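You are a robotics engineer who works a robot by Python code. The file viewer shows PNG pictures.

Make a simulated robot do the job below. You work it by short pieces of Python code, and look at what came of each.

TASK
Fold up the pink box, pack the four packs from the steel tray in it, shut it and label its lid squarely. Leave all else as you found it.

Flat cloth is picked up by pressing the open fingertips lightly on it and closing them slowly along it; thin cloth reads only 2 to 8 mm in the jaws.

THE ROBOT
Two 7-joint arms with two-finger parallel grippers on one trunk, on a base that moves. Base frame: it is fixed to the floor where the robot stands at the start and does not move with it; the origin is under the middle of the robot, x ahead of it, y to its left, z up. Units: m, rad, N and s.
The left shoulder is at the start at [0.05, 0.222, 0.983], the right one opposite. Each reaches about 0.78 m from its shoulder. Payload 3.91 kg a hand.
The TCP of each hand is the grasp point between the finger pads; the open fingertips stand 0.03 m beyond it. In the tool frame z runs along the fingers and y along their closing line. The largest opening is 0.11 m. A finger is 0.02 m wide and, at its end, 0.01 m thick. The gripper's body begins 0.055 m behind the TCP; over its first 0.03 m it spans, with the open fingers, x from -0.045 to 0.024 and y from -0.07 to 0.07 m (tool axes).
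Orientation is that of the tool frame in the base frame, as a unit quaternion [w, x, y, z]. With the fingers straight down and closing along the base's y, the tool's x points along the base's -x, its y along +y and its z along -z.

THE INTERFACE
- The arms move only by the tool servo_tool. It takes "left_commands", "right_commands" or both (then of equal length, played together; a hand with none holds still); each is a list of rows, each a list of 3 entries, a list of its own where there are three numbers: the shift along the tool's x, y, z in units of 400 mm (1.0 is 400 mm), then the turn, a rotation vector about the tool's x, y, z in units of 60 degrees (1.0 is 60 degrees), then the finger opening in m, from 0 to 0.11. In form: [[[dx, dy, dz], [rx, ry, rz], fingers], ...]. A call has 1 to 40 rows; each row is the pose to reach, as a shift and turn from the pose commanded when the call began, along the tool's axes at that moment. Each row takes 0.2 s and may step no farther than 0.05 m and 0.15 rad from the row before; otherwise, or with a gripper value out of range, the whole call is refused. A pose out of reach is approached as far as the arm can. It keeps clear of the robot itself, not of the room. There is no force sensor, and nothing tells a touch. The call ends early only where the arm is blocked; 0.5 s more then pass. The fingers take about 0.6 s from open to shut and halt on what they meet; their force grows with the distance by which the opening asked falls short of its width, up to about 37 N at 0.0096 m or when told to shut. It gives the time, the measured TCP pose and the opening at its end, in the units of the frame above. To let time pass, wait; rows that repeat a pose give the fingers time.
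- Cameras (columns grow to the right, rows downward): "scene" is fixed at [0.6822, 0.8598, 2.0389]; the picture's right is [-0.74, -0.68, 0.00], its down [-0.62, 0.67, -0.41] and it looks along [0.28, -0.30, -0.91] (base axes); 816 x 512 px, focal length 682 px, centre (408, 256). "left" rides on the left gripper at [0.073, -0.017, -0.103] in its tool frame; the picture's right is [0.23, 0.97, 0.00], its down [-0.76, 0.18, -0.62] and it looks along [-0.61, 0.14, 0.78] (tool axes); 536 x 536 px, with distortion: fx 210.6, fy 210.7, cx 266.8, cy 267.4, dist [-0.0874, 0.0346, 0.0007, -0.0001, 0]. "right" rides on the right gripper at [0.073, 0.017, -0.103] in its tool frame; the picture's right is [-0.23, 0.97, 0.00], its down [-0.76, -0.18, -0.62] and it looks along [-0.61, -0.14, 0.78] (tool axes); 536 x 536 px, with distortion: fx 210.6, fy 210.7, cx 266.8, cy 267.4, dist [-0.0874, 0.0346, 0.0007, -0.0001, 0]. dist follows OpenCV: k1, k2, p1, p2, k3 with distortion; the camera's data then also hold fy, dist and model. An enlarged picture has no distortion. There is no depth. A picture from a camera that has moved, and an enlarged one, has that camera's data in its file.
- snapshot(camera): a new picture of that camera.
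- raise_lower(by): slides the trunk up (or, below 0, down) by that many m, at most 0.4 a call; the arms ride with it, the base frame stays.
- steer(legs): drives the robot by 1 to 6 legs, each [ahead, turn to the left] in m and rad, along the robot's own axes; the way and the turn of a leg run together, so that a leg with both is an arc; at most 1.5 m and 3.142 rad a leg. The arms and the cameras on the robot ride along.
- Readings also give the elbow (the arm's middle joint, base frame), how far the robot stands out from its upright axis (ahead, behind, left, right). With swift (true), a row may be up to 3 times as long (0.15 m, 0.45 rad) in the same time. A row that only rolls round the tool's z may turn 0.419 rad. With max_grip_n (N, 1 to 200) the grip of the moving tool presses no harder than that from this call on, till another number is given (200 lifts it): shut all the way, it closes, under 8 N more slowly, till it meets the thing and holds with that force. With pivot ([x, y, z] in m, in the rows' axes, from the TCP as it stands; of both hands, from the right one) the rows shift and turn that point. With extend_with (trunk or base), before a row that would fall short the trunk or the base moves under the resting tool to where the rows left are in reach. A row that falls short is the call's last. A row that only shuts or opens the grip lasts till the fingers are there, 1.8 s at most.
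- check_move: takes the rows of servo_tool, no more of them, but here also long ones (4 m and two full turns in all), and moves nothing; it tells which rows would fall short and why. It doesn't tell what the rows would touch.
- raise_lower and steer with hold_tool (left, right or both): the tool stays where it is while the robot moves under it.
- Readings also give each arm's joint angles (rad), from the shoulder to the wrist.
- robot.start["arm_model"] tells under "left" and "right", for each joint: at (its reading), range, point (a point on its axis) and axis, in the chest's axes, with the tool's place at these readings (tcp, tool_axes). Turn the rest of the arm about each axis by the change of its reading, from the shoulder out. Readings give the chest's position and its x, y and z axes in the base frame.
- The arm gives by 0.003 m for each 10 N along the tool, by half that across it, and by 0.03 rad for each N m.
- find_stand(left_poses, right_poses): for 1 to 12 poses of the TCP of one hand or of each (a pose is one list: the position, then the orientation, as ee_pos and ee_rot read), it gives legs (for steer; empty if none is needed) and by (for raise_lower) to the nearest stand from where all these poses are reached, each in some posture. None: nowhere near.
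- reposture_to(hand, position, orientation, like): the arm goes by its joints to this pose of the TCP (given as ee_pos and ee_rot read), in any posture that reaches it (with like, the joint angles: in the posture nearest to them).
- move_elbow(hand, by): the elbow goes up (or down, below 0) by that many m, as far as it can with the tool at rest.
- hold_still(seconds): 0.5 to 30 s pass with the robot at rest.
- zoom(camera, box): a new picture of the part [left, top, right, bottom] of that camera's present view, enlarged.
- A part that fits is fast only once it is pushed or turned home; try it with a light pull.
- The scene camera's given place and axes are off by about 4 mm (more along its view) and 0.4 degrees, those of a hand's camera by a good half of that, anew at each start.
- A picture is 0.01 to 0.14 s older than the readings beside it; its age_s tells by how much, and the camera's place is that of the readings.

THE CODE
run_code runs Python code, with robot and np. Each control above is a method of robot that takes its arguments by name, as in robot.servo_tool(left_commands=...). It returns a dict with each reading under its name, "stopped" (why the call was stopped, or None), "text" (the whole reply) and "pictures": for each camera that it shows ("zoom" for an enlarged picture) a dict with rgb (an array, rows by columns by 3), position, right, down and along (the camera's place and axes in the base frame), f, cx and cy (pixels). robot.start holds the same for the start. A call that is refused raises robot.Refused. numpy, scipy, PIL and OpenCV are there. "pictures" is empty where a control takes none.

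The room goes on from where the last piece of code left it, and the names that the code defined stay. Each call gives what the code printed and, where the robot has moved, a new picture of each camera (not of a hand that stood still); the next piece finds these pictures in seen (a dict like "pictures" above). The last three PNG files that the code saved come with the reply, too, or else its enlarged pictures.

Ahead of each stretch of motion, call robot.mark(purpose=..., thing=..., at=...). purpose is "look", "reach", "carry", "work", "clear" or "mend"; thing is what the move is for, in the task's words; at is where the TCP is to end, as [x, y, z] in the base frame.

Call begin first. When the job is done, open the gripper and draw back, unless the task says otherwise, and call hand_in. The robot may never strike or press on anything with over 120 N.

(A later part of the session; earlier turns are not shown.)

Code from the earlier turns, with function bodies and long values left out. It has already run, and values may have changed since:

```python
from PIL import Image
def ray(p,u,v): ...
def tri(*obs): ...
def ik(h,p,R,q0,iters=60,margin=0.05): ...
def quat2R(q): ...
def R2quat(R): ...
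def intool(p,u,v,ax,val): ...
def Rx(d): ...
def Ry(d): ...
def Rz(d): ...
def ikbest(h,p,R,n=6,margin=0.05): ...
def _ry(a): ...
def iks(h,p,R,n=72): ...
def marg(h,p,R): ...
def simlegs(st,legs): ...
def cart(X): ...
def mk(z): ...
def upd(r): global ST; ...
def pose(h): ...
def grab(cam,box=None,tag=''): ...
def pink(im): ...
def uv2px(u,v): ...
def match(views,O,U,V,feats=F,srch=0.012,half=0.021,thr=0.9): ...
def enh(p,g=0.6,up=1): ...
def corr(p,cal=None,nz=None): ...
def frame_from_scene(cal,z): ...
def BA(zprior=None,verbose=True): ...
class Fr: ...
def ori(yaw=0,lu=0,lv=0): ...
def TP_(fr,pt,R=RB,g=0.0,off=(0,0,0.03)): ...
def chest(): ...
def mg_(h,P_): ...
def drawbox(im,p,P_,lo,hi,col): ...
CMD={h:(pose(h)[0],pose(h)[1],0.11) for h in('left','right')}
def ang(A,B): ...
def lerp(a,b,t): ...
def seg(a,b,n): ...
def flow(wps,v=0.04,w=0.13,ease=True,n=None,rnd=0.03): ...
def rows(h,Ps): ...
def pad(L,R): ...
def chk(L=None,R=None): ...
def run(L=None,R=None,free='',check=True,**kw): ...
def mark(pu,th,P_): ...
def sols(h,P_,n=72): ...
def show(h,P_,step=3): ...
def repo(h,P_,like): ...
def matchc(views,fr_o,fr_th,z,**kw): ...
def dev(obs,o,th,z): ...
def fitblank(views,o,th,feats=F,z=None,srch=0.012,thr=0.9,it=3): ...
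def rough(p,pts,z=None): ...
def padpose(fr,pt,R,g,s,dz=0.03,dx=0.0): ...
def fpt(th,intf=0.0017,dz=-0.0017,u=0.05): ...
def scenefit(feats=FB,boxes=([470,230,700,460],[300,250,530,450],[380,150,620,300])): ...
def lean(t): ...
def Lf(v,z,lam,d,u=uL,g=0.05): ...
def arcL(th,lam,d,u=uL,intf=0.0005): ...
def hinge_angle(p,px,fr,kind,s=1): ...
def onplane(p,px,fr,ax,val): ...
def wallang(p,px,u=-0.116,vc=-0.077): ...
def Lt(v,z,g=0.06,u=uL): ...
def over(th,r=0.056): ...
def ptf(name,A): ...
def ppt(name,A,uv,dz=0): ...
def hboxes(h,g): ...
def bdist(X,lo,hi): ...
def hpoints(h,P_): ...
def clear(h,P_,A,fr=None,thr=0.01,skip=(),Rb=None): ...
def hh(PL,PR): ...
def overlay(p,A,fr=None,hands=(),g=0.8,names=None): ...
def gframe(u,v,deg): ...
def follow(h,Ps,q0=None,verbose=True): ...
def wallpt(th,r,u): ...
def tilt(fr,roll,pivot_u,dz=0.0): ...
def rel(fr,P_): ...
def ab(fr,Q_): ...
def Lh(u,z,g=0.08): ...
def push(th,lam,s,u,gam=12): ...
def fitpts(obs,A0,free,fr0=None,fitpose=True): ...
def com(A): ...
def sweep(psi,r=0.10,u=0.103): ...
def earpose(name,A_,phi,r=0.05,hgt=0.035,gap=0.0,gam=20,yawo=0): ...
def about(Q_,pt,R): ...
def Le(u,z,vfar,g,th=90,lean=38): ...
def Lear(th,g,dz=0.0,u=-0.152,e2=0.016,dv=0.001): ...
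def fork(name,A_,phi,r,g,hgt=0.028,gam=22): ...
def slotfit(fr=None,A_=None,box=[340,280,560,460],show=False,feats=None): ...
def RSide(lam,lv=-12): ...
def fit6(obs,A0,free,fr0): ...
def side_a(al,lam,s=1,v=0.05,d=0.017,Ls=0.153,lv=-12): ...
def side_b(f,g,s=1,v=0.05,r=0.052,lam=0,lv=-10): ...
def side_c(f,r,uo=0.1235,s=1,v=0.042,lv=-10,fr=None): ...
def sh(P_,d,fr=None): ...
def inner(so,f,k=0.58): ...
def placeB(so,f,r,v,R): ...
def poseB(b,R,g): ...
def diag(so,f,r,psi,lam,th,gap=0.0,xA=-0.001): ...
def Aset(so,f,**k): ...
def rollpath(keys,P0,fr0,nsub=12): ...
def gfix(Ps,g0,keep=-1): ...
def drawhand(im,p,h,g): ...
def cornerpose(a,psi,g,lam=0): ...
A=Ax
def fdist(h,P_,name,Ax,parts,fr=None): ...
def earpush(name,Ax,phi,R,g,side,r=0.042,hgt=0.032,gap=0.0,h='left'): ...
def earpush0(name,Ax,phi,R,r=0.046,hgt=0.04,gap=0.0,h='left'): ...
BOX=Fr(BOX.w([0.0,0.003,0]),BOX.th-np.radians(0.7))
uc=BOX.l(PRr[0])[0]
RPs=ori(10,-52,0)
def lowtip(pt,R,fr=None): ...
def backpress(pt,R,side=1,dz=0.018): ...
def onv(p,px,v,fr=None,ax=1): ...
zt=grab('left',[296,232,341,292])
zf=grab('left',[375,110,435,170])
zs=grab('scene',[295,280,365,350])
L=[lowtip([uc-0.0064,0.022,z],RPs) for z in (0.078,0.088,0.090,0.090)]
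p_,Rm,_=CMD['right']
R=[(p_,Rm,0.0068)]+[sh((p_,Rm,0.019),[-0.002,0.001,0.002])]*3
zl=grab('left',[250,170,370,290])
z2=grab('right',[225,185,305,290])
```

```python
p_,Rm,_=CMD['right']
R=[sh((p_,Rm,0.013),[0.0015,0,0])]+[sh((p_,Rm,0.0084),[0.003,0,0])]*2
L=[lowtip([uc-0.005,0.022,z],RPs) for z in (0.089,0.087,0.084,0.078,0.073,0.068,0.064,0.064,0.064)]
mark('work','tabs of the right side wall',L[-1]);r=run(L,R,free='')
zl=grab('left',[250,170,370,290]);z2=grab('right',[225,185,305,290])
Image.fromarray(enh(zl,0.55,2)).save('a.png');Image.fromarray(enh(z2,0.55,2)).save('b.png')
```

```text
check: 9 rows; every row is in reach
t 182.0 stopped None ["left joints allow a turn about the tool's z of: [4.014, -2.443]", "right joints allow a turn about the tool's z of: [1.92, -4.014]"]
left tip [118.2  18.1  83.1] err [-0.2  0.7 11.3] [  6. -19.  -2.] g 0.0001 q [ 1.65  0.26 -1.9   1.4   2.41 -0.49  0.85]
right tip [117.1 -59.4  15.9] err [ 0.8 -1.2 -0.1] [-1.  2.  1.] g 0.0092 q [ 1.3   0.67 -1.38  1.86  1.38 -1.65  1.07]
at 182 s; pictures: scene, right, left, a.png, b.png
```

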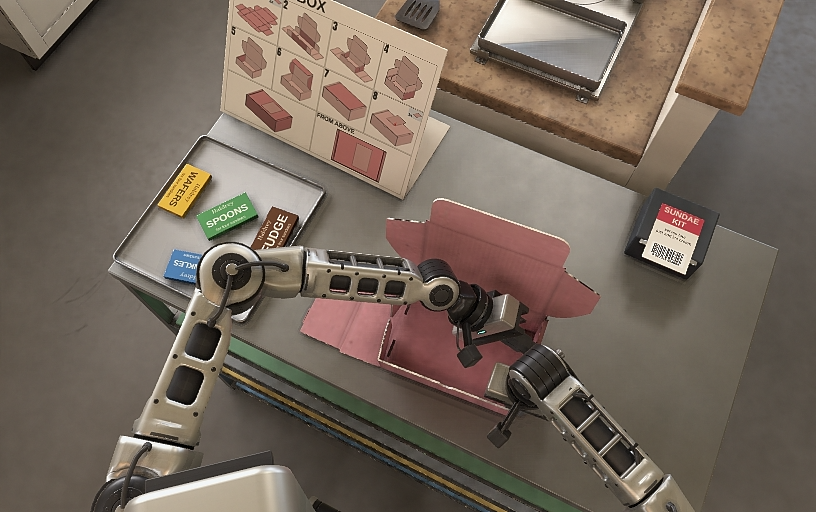

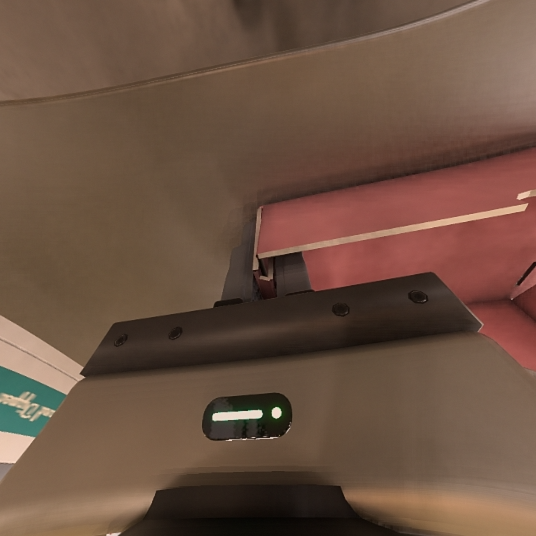

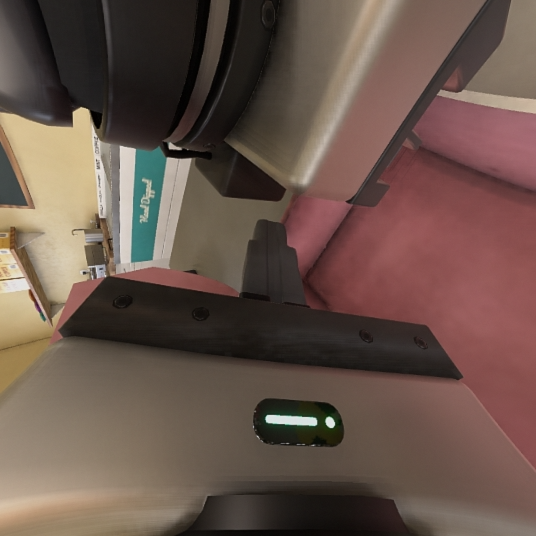

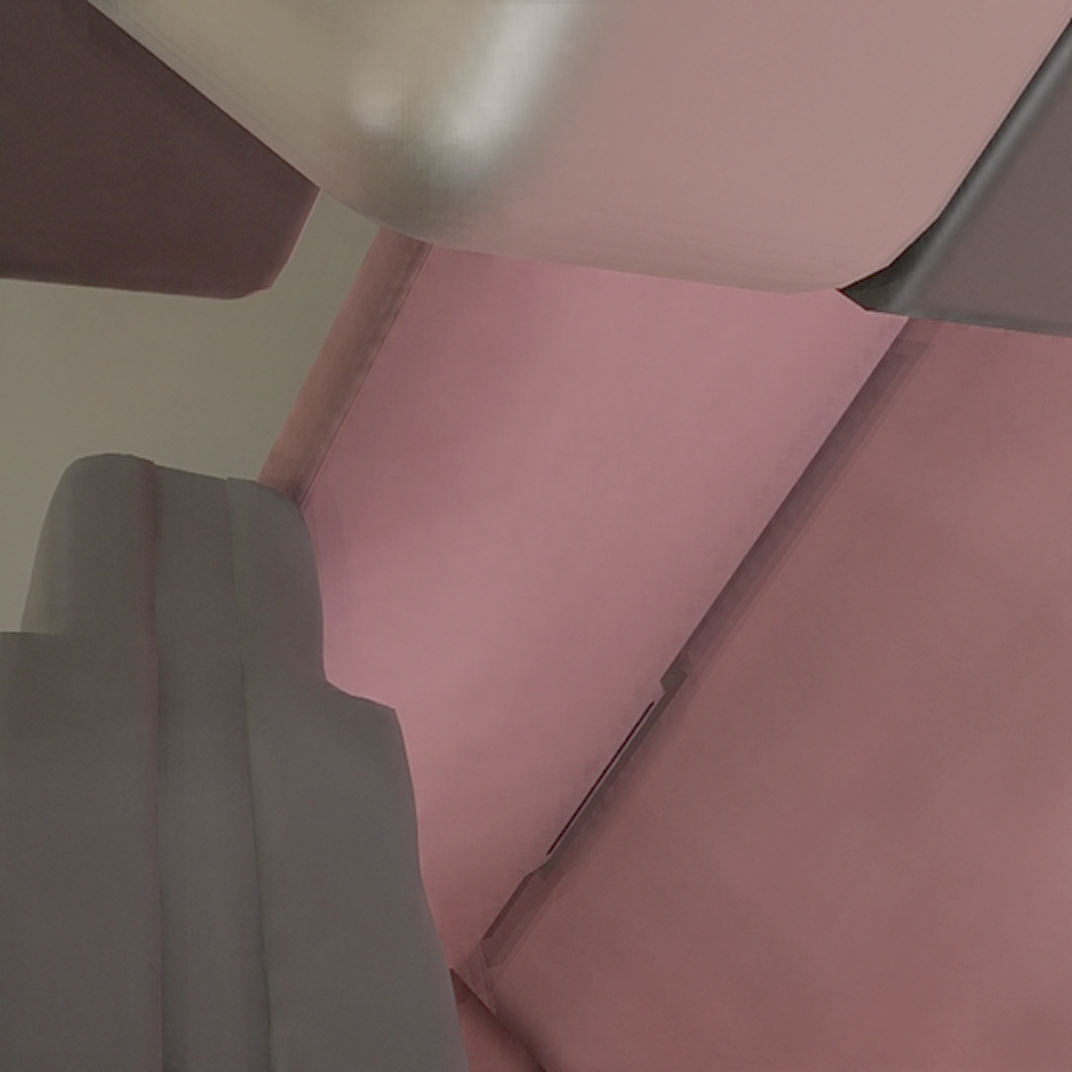

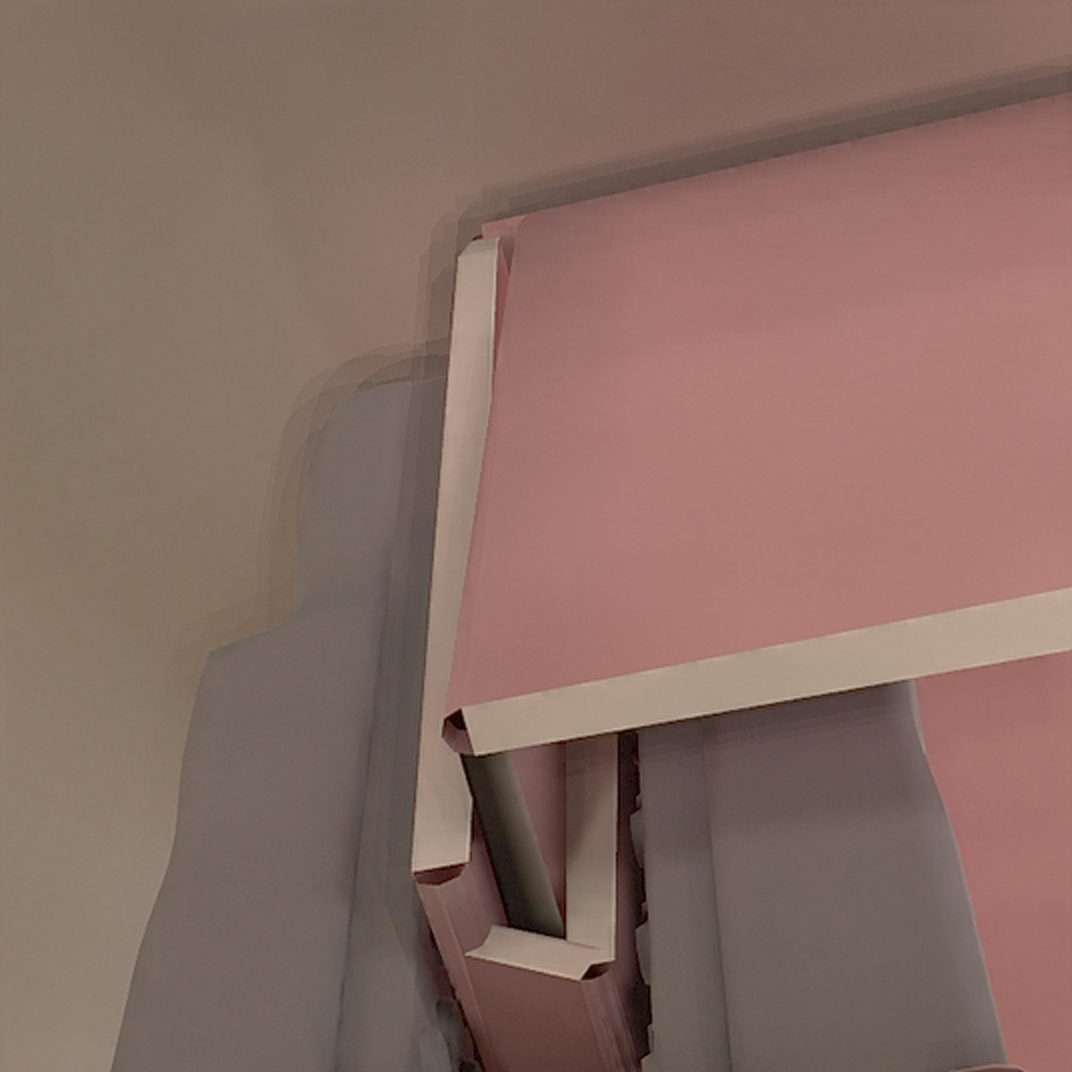

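```python
p_,Rm,_=CMD['right']
R=[(p_,Rm,0.0117)]*2
r=run(R=R,free='')
zl=grab('left',[250,170,370,290]);z2=grab('right',[225,185,305,290])
Image.fromarray(enh(zl,0.55,2)).save('a.png');Image.fromarray(enh(z2,0.55,2)).save('b.png')
```

```text
check: 2 rows; every row is in reach
t 182.8 stopped None ["right joints allow a turn about the tool's z of: [1.92, -4.014]"]
left tip [118.2  18.7  80.9] err [-0.1  1.3  9.2] [  3. -16.  -0.] g 0.0001 q [ 1.64  0.26 -1.9   1.39  2.41 -0.5   0.85]
right tip [115.2 -58.8  16.5] err [-0.9 -0.7  0.5] [-2.  6. -2.] g 0.0122 q [ 1.3   0.68 -1.38  1.86  1.38 -1.65  1.08]
at 183 s; pictures: scene, a.png, b.png
```

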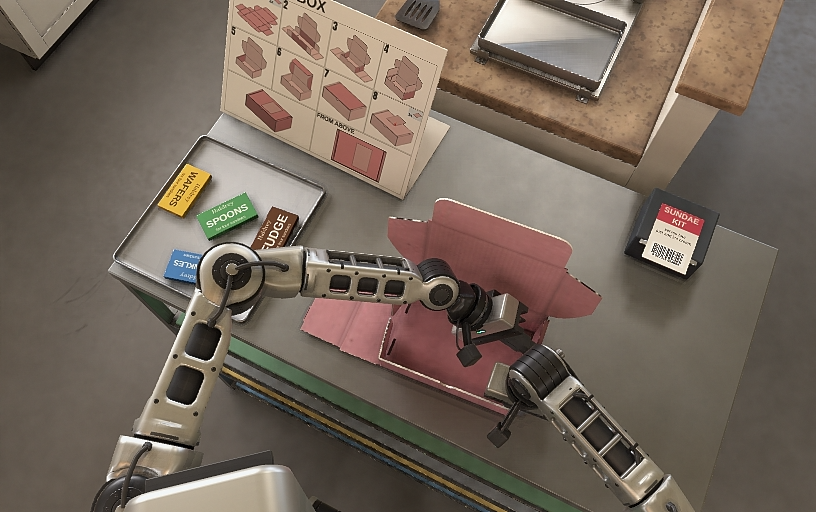

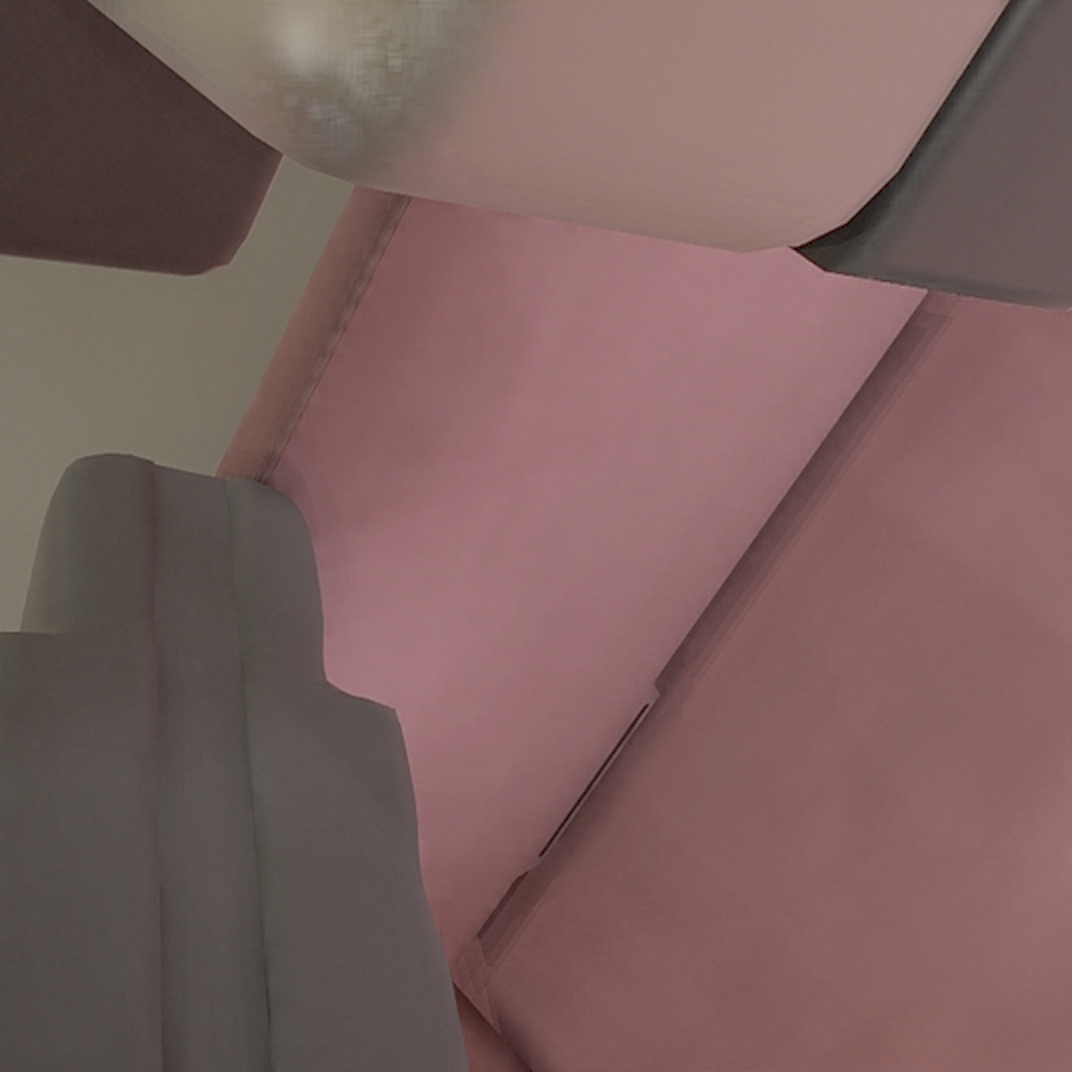

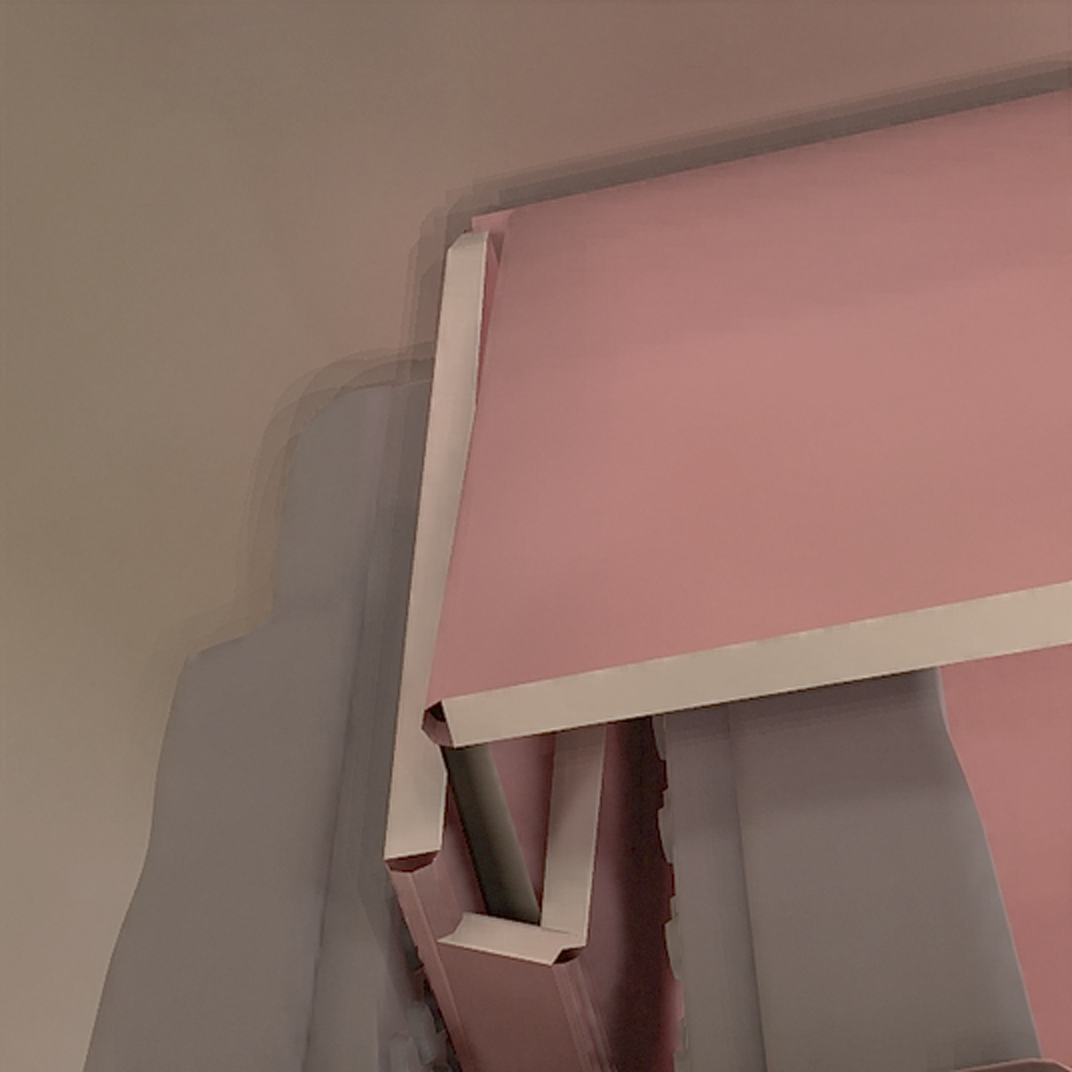

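```python
A.update(back=83.5,front=84,efL=84,ebL=77);PRr=pose('right')+(0.012,)
for yaw in(90,-90):
  for lu in (0,-15):
    H_=TP_(BOX,[-0.1235,0.001,0.092],ori(yaw,lu,0),0.068);print(yaw,lu,round(mg_('left',H_),2),clear('left',H_,dict(A,back=90),thr=0.025))
    w1=lowtip([uc-0.012,0.021,0.100],RPs);w2=TP_(BOX,[0.02,0.004,0.118],ori(10+0.35*(yaw-10),-36,0),0.03)
    L=flow([CMD['left'],w1,w2,TP_(BOX,[-0.105,0.001,0.110],ori(yaw-np.sign(yaw)*8,lu-5,0),0.068),H_],v=0.045,w=0.14,rnd=0.02)
    print([(clear('left',P_,A,thr=0.012),hh(P_,PRr)) for P_ in L]);chk(L)
```

```text
90 0 0.63 ['lid/body:21', 'lid/body2:22', 'tuck/body2:22', 'efL/tip+:17', 'ebL/tip-:21', 'dfL/fin-:23', 'dfL/body:19', 'dfL/body2:20']
[(['spR/tip+:7', 'spR/tip-:12', 'siR/tip+:7', 'siR/tip-:12'], 18), ([], 16), ([], 22), ([], 31), ([], 43), ([], 55), ([], 60), ([], 63), ([], 66), ([], 72), ([], 81), ([], 91), ([], 99), ([], 102)]
check: 14 rows; every row is in reach
90 -15 0.74 ['efL/tip+:17', 'ebL/tip-:20', 'dfL/fin-:23', 'dfL/body:18', 'dfL/body2:18']
[(['spR/tip+:7', 'spR/tip-:12', 'siR/tip+:7', 'siR/tip-:12'], 18), ([], 16), ([], 23), ([], 32), ([], 43), ([], 57), ([], 73), ([], 83), ([], 95), ([], 110), ([], 126), ([], 135), ([], 138)]
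check: 13 rows; every row is in reach
-90 0 0.63 ['lid/body:21', 'lid/body2:22', 'tuck/body2:22', 'efL/tip-:17', 'ebL/tip+:21', 'dfL/fin+:23', 'dfL/body:19', 'dfL/body2:20']
[(['spR/tip+:7', 'spR/tip-:12', 'siR/tip+:7', 'siR/tip-:12'], 18), ([], 14), ([], 14), ([], 22), ([], 24), ([], 29), ([], 41), ([], 49), ([], 60), ([], 74), ([], 89), ([], 106), ([], 119), ([], 127), ([], 135), ([], 139)]
check: 16 rows; every row is in reach
-90 -15 0.74 ['efL/tip-:17', 'ebL/tip+:20', 'dfL/fin+:23', 'dfL/body:18', 'dfL/body2:18']
[(['spR/tip+:8', 'siR/tip+:8'], 18), ([], 14), ([], 14), ([], 23), ([], 24), ([], 31), ([], 44), ([], 54), ([], 68), ([], 84), ([], 102), ([], 122), ([], 143), ([], 161), ([], 165)]
check: 15 rows; every row is in reach
at 183 s; pictures: scene
```

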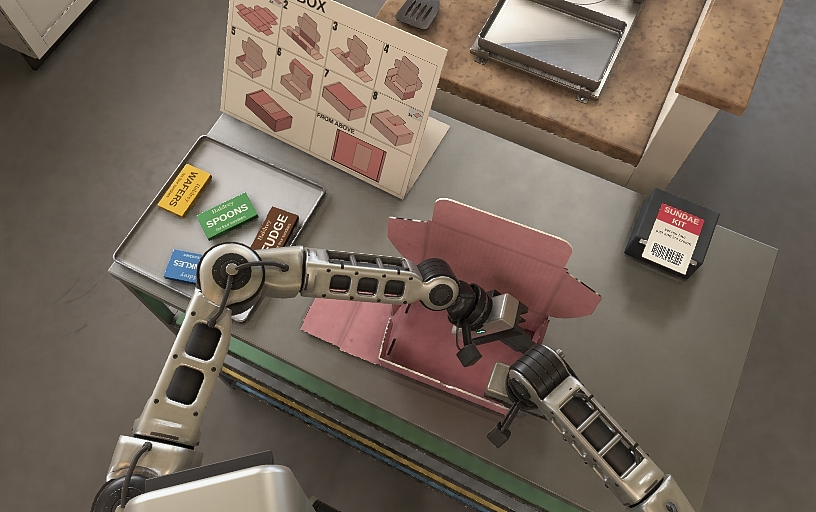

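```python
yaw=90;H_=TP_(BOX,[-0.1235,0.001,0.088],ori(yaw,0,0),0.068)
w1=lowtip([uc-0.010,0.021,0.098],RPs);w2=TP_(BOX,[0.02,0.004,0.116],ori(38,-36,0),0.03)
L=flow([CMD['left'],w1,w2,TP_(BOX,[-0.105,0.001,0.106],ori(82,-5,0),0.068),H_],v=0.045,w=0.14,rnd=0.02)
mark('mend','left ears of the pink box',L[-1]);r=run(L,free='l')
pz=grab('scene',[340,270,530,410]);zl=grab('left',[170,140,390,320]);z1=grab('right',[420,150,536,300])
Image.fromarray(overlay(pz,A)).save('a.png');Image.fromarray(drawhand(overlay(zl,A,g=0.6,names=['efL','ebL','base','front','back']),zl,'left',0.068)).resize((1072,1072)).save('b.png');Image.fromarray(overlay(z1,A,g=0.6,names=['efL','ebL','base','front','back'])).resize((1072,1072)).save('c.png')
```

```text
check: 14 rows; every row is in reach
t 186.3 stopped None ["left joints allow a turn about the tool's z of: [5.76, -0.524]"]
left tip [-123.1    1.2   87.2] err [ 0.4  0.2 -0.8] [ 2. -0.  2.] g 0.0683 q [ 2.16  0.34 -2.3   1.64  2.16 -1.11  2.58]
right tip [117.3 -58.1  16.2] err [1.1 0.2 0.2] [-5.  4. -2.] g 0.0118 q [ 1.3   0.67 -1.38  1.86  1.38 -1.65  1.08]
at 186 s; pictures: scene, left, a.png, b.png, c.png
```

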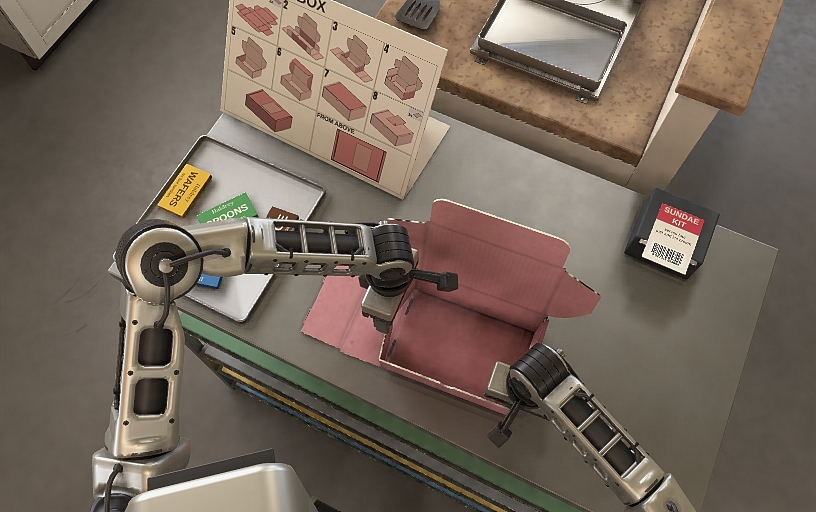

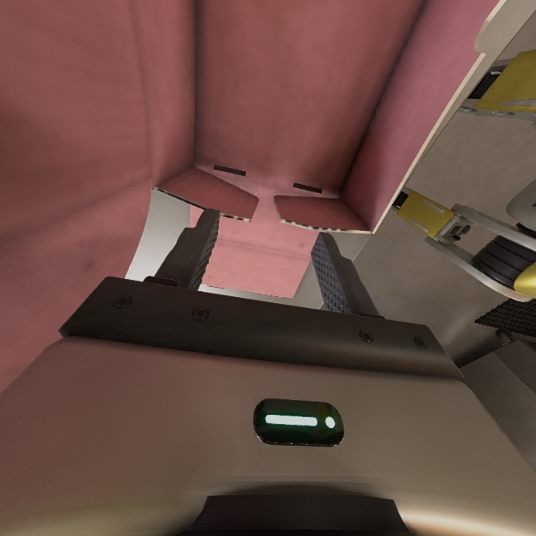

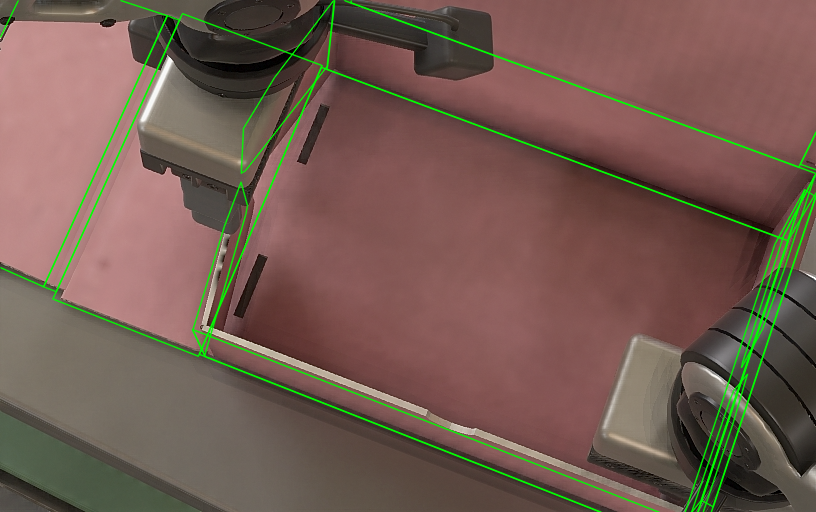

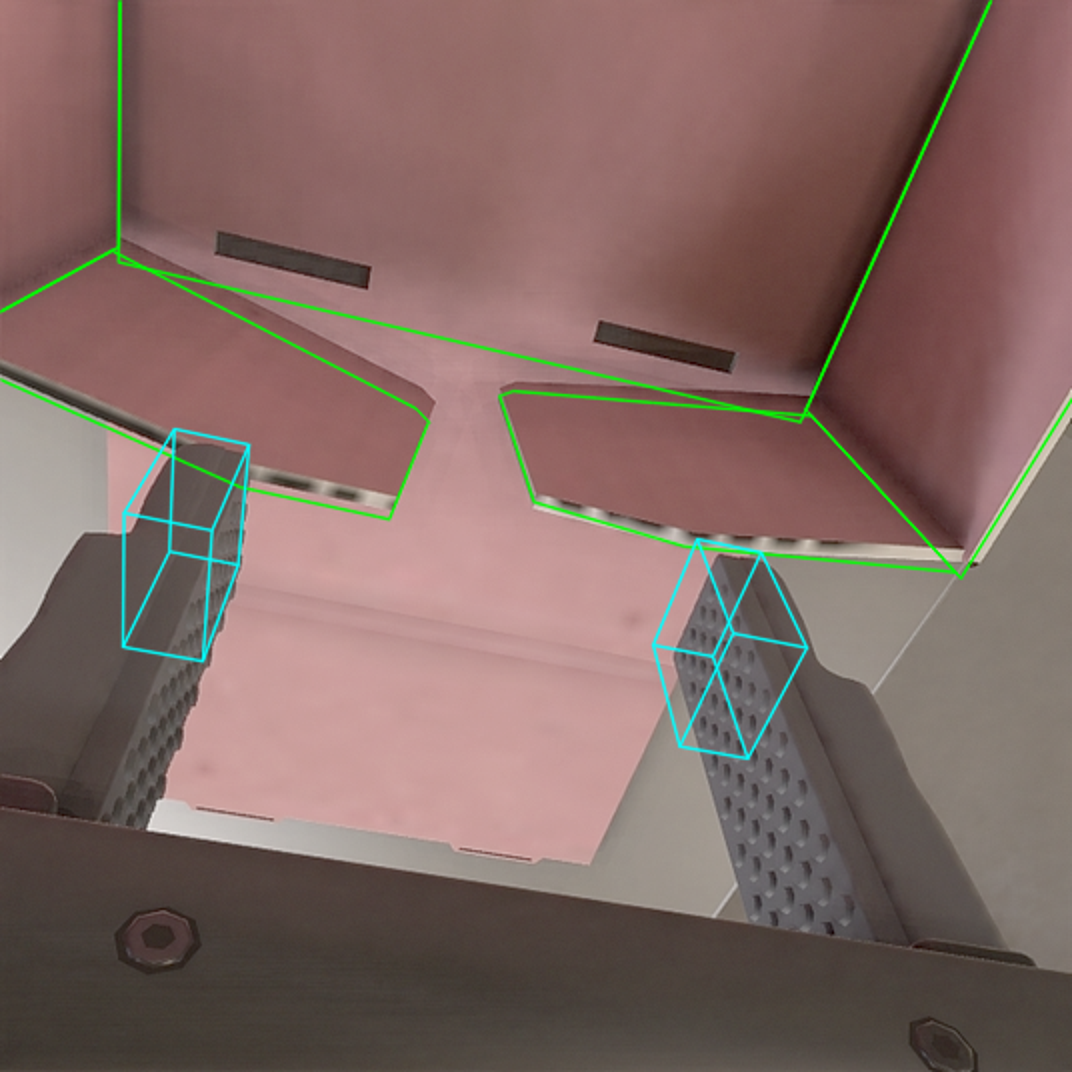

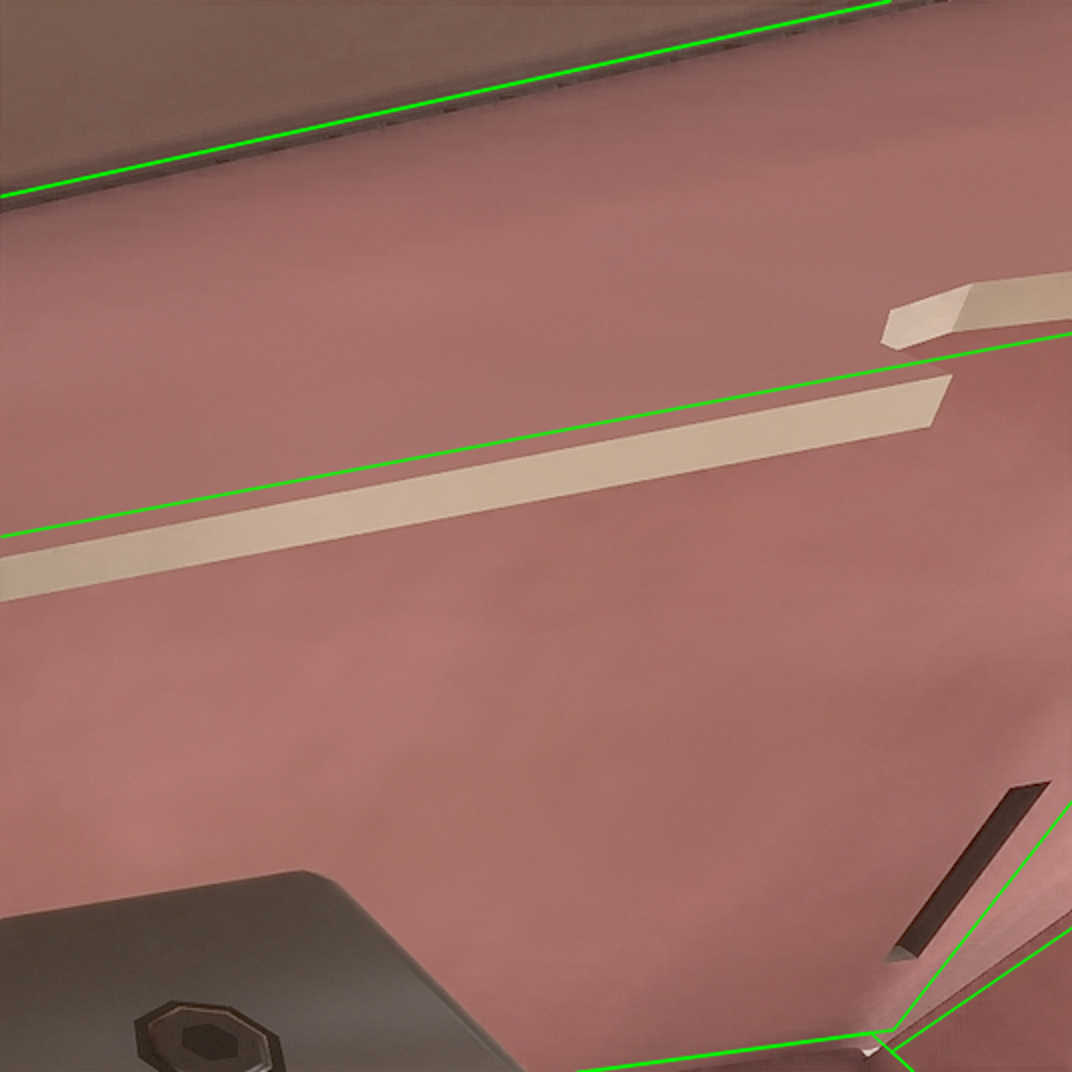

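```python
BOX=Fr(BOX.w([0.002,0.001,0]),BOX.th)
L=[TP_(BOX,[-0.1235,0.001,z],ori(90,0,0),g) for z,g in ((0.079,.068),(0.0725,.068),(0.0702,.063),(0.068,.0575),(0.0655,.0525),(0.0655,.0525),(0.0655,.0525))]
p_,Rm,_=CMD['right'];R=[(p_,Rm,0.0117)]*5+[(p_,Rm,0.0072)]*2
mark('work','left ears of the pink box',L[-1]);r=run(L,R,free='')
A.update(front=90,back=90)
pz=grab('scene',[340,270,560,420]);zl=grab('left',[140,130,400,320]);z2=grab('right',[225,185,305,290])
Image.fromarray(overlay(pz,A)).save('a.png');Image.fromarray(overlay(zl,A,g=0.6,names=['efL','ebL','base','front','back'])).resize((1072,1072)).save('b.png');Image.fromarray(enh(z2,0.55,2)).save('c.png')
```

```text
check: 7 rows; every row is in reach
t 188.0 stopped None ["left joints allow a turn about the tool's z of: [5.76, -0.524]", "right joints allow a turn about the tool's z of: [1.92, -4.014]"]
left tip [-123.2    2.    72. ] err [0.4 0.7 6.5] [ 8.  1. -1.] g 0.052 q [ 2.13  0.33 -2.31  1.63  2.13 -1.07  2.6 ]
right tip [116.4 -59.7  17.3] err [ 2.  -0.6  1.3] [ 1. -2. -2.] g 0.009 q [ 1.3   0.68 -1.38  1.86  1.37 -1.65  1.08]
at 188 s; pictures: scene, right, left, a.png, b.png, c.png
```

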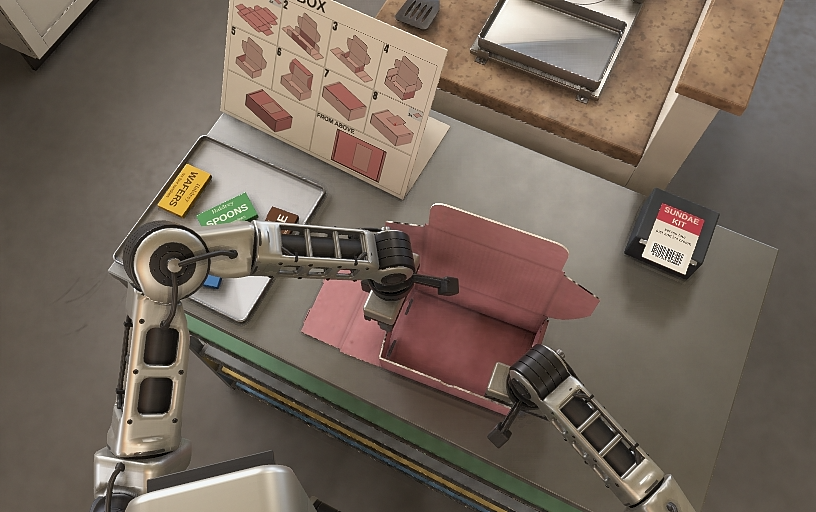

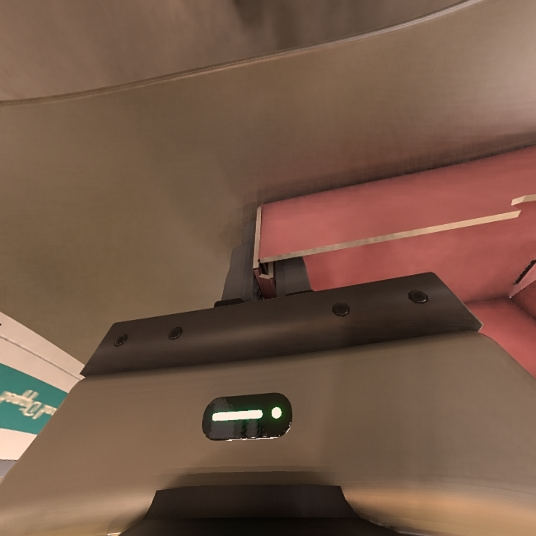

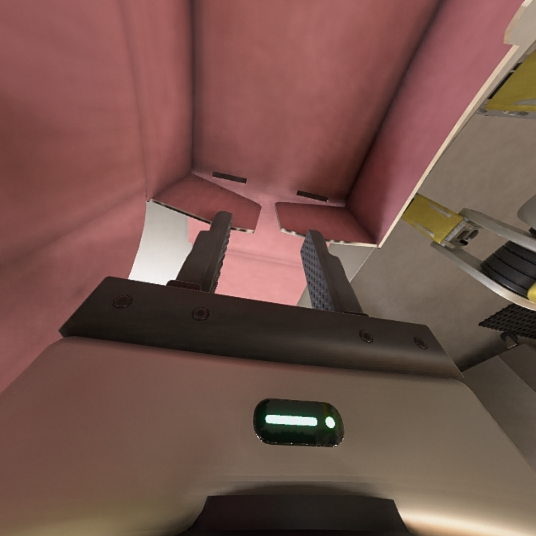

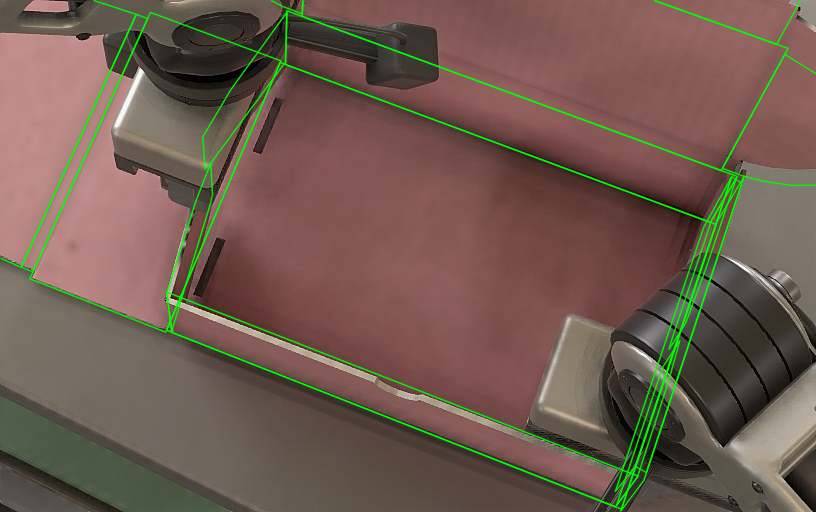

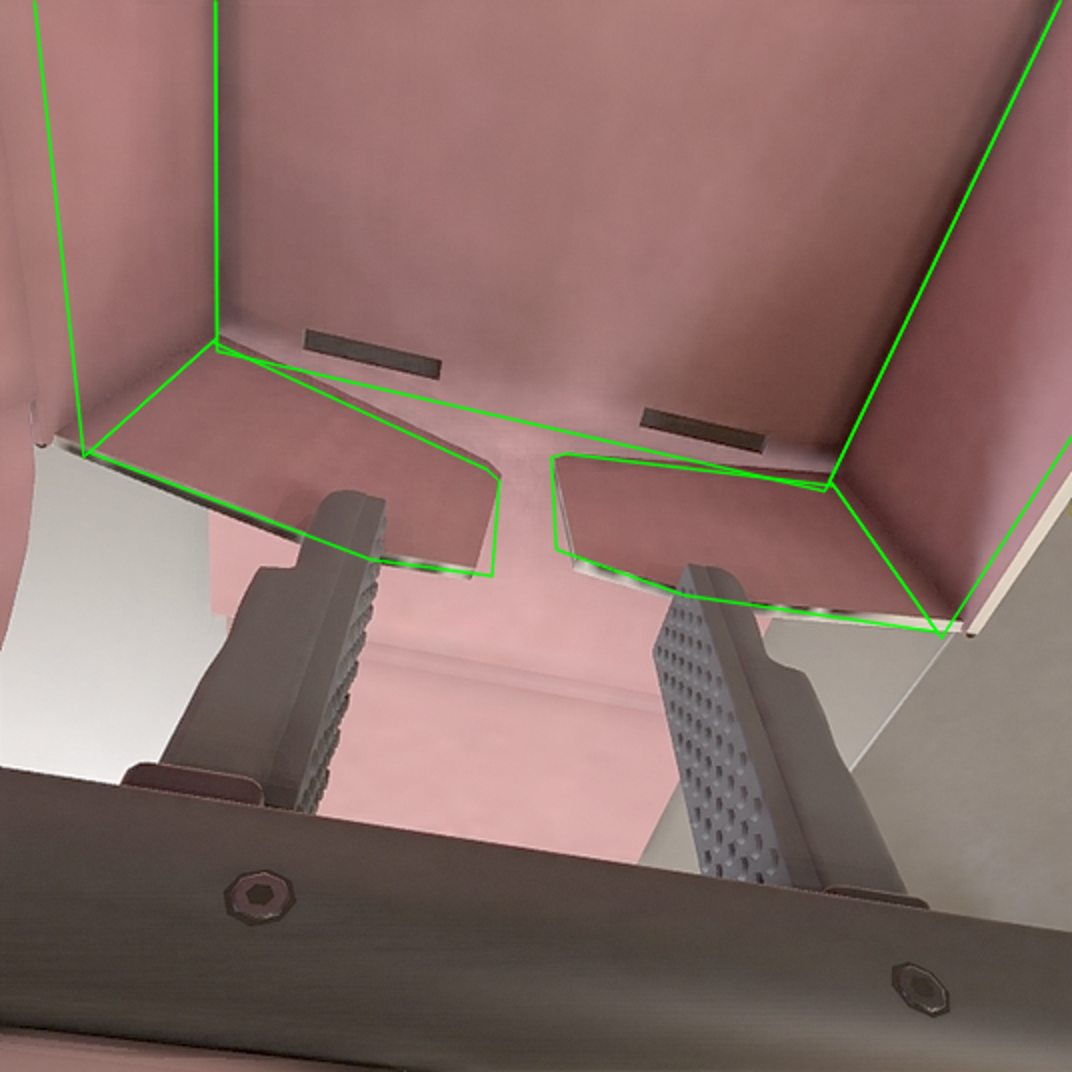

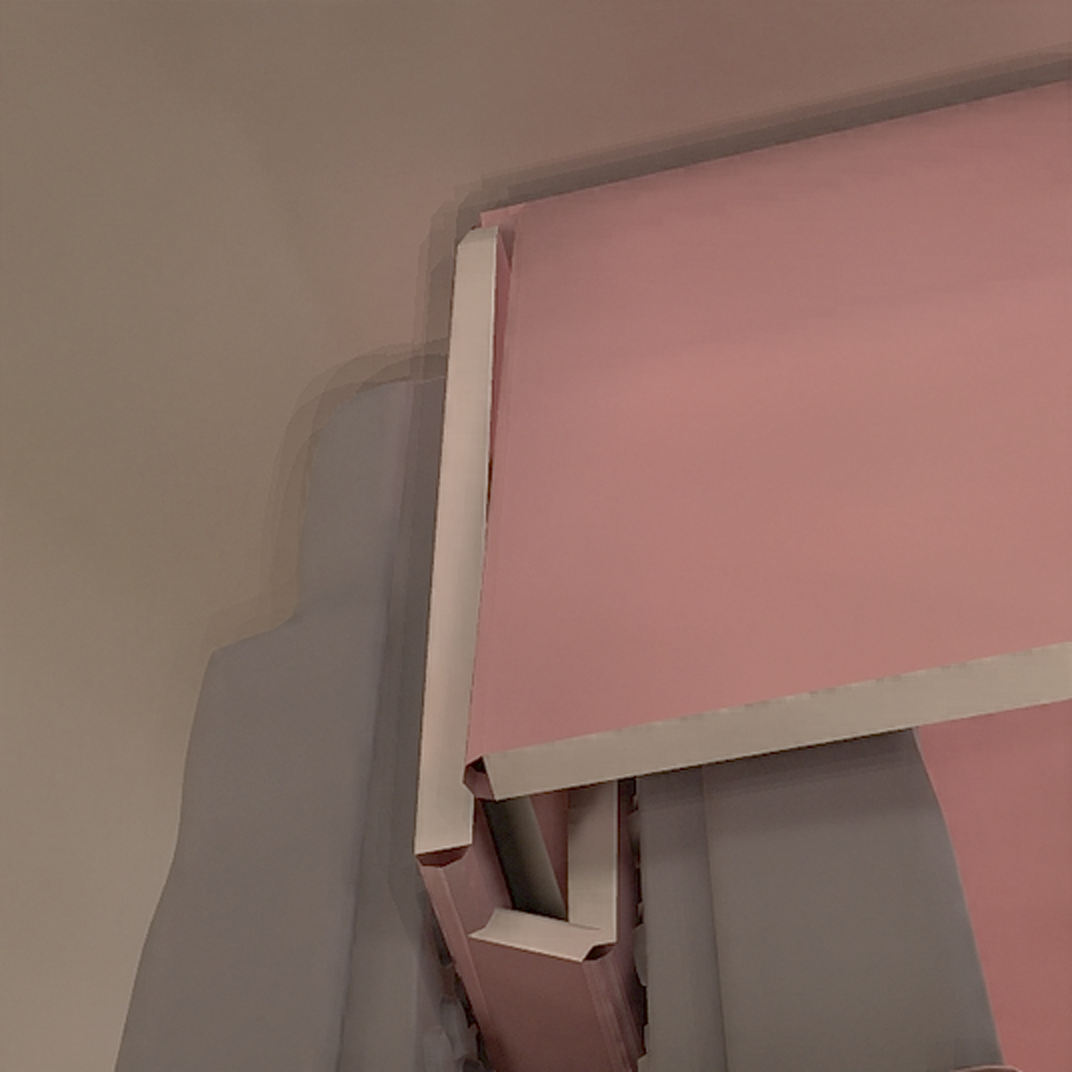

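```python
L=[TP_(BOX,[-0.1235,0.0005,z],ori(90,0,0),g) for z,g in ((0.0645,.052),(0.0635,.047),(0.063,.042),(0.063,.042))]
r=run(L,free='')
pz=grab('scene',[340,270,560,420]);zl=grab('left',[140,130,400,320]);z2=grab('right',[225,185,305,290])
Image.fromarray(overlay(pz,A)).save('a.png');Image.fromarray(overlay(zl,A,g=0.6,names=['efL','ebL','base','front','back'])).resize((1072,1072)).save('b.png');Image.fromarray(enh(z2,0.55,2)).save('c.png')
```

```text
check: 4 rows; every row is in reach
t 189.3 stopped None ["left joints allow a turn about the tool's z of: [5.76, -0.524]"]
left tip [-121.     4.7   69.3] err [2.3 3.5 6.3] [23. -6. -1.] g 0.0425 q [ 2.13  0.33 -2.31  1.64  2.11 -1.05  2.61]
right tip [115.4 -59.7  15.8] err [ 0.9 -0.6 -0.2] [ 1. -4. -1.] g 0.009 q [ 1.3   0.67 -1.38  1.86  1.37 -1.66  1.08]
at 189 s; pictures: scene, left, a.png, b.png, c.png
```

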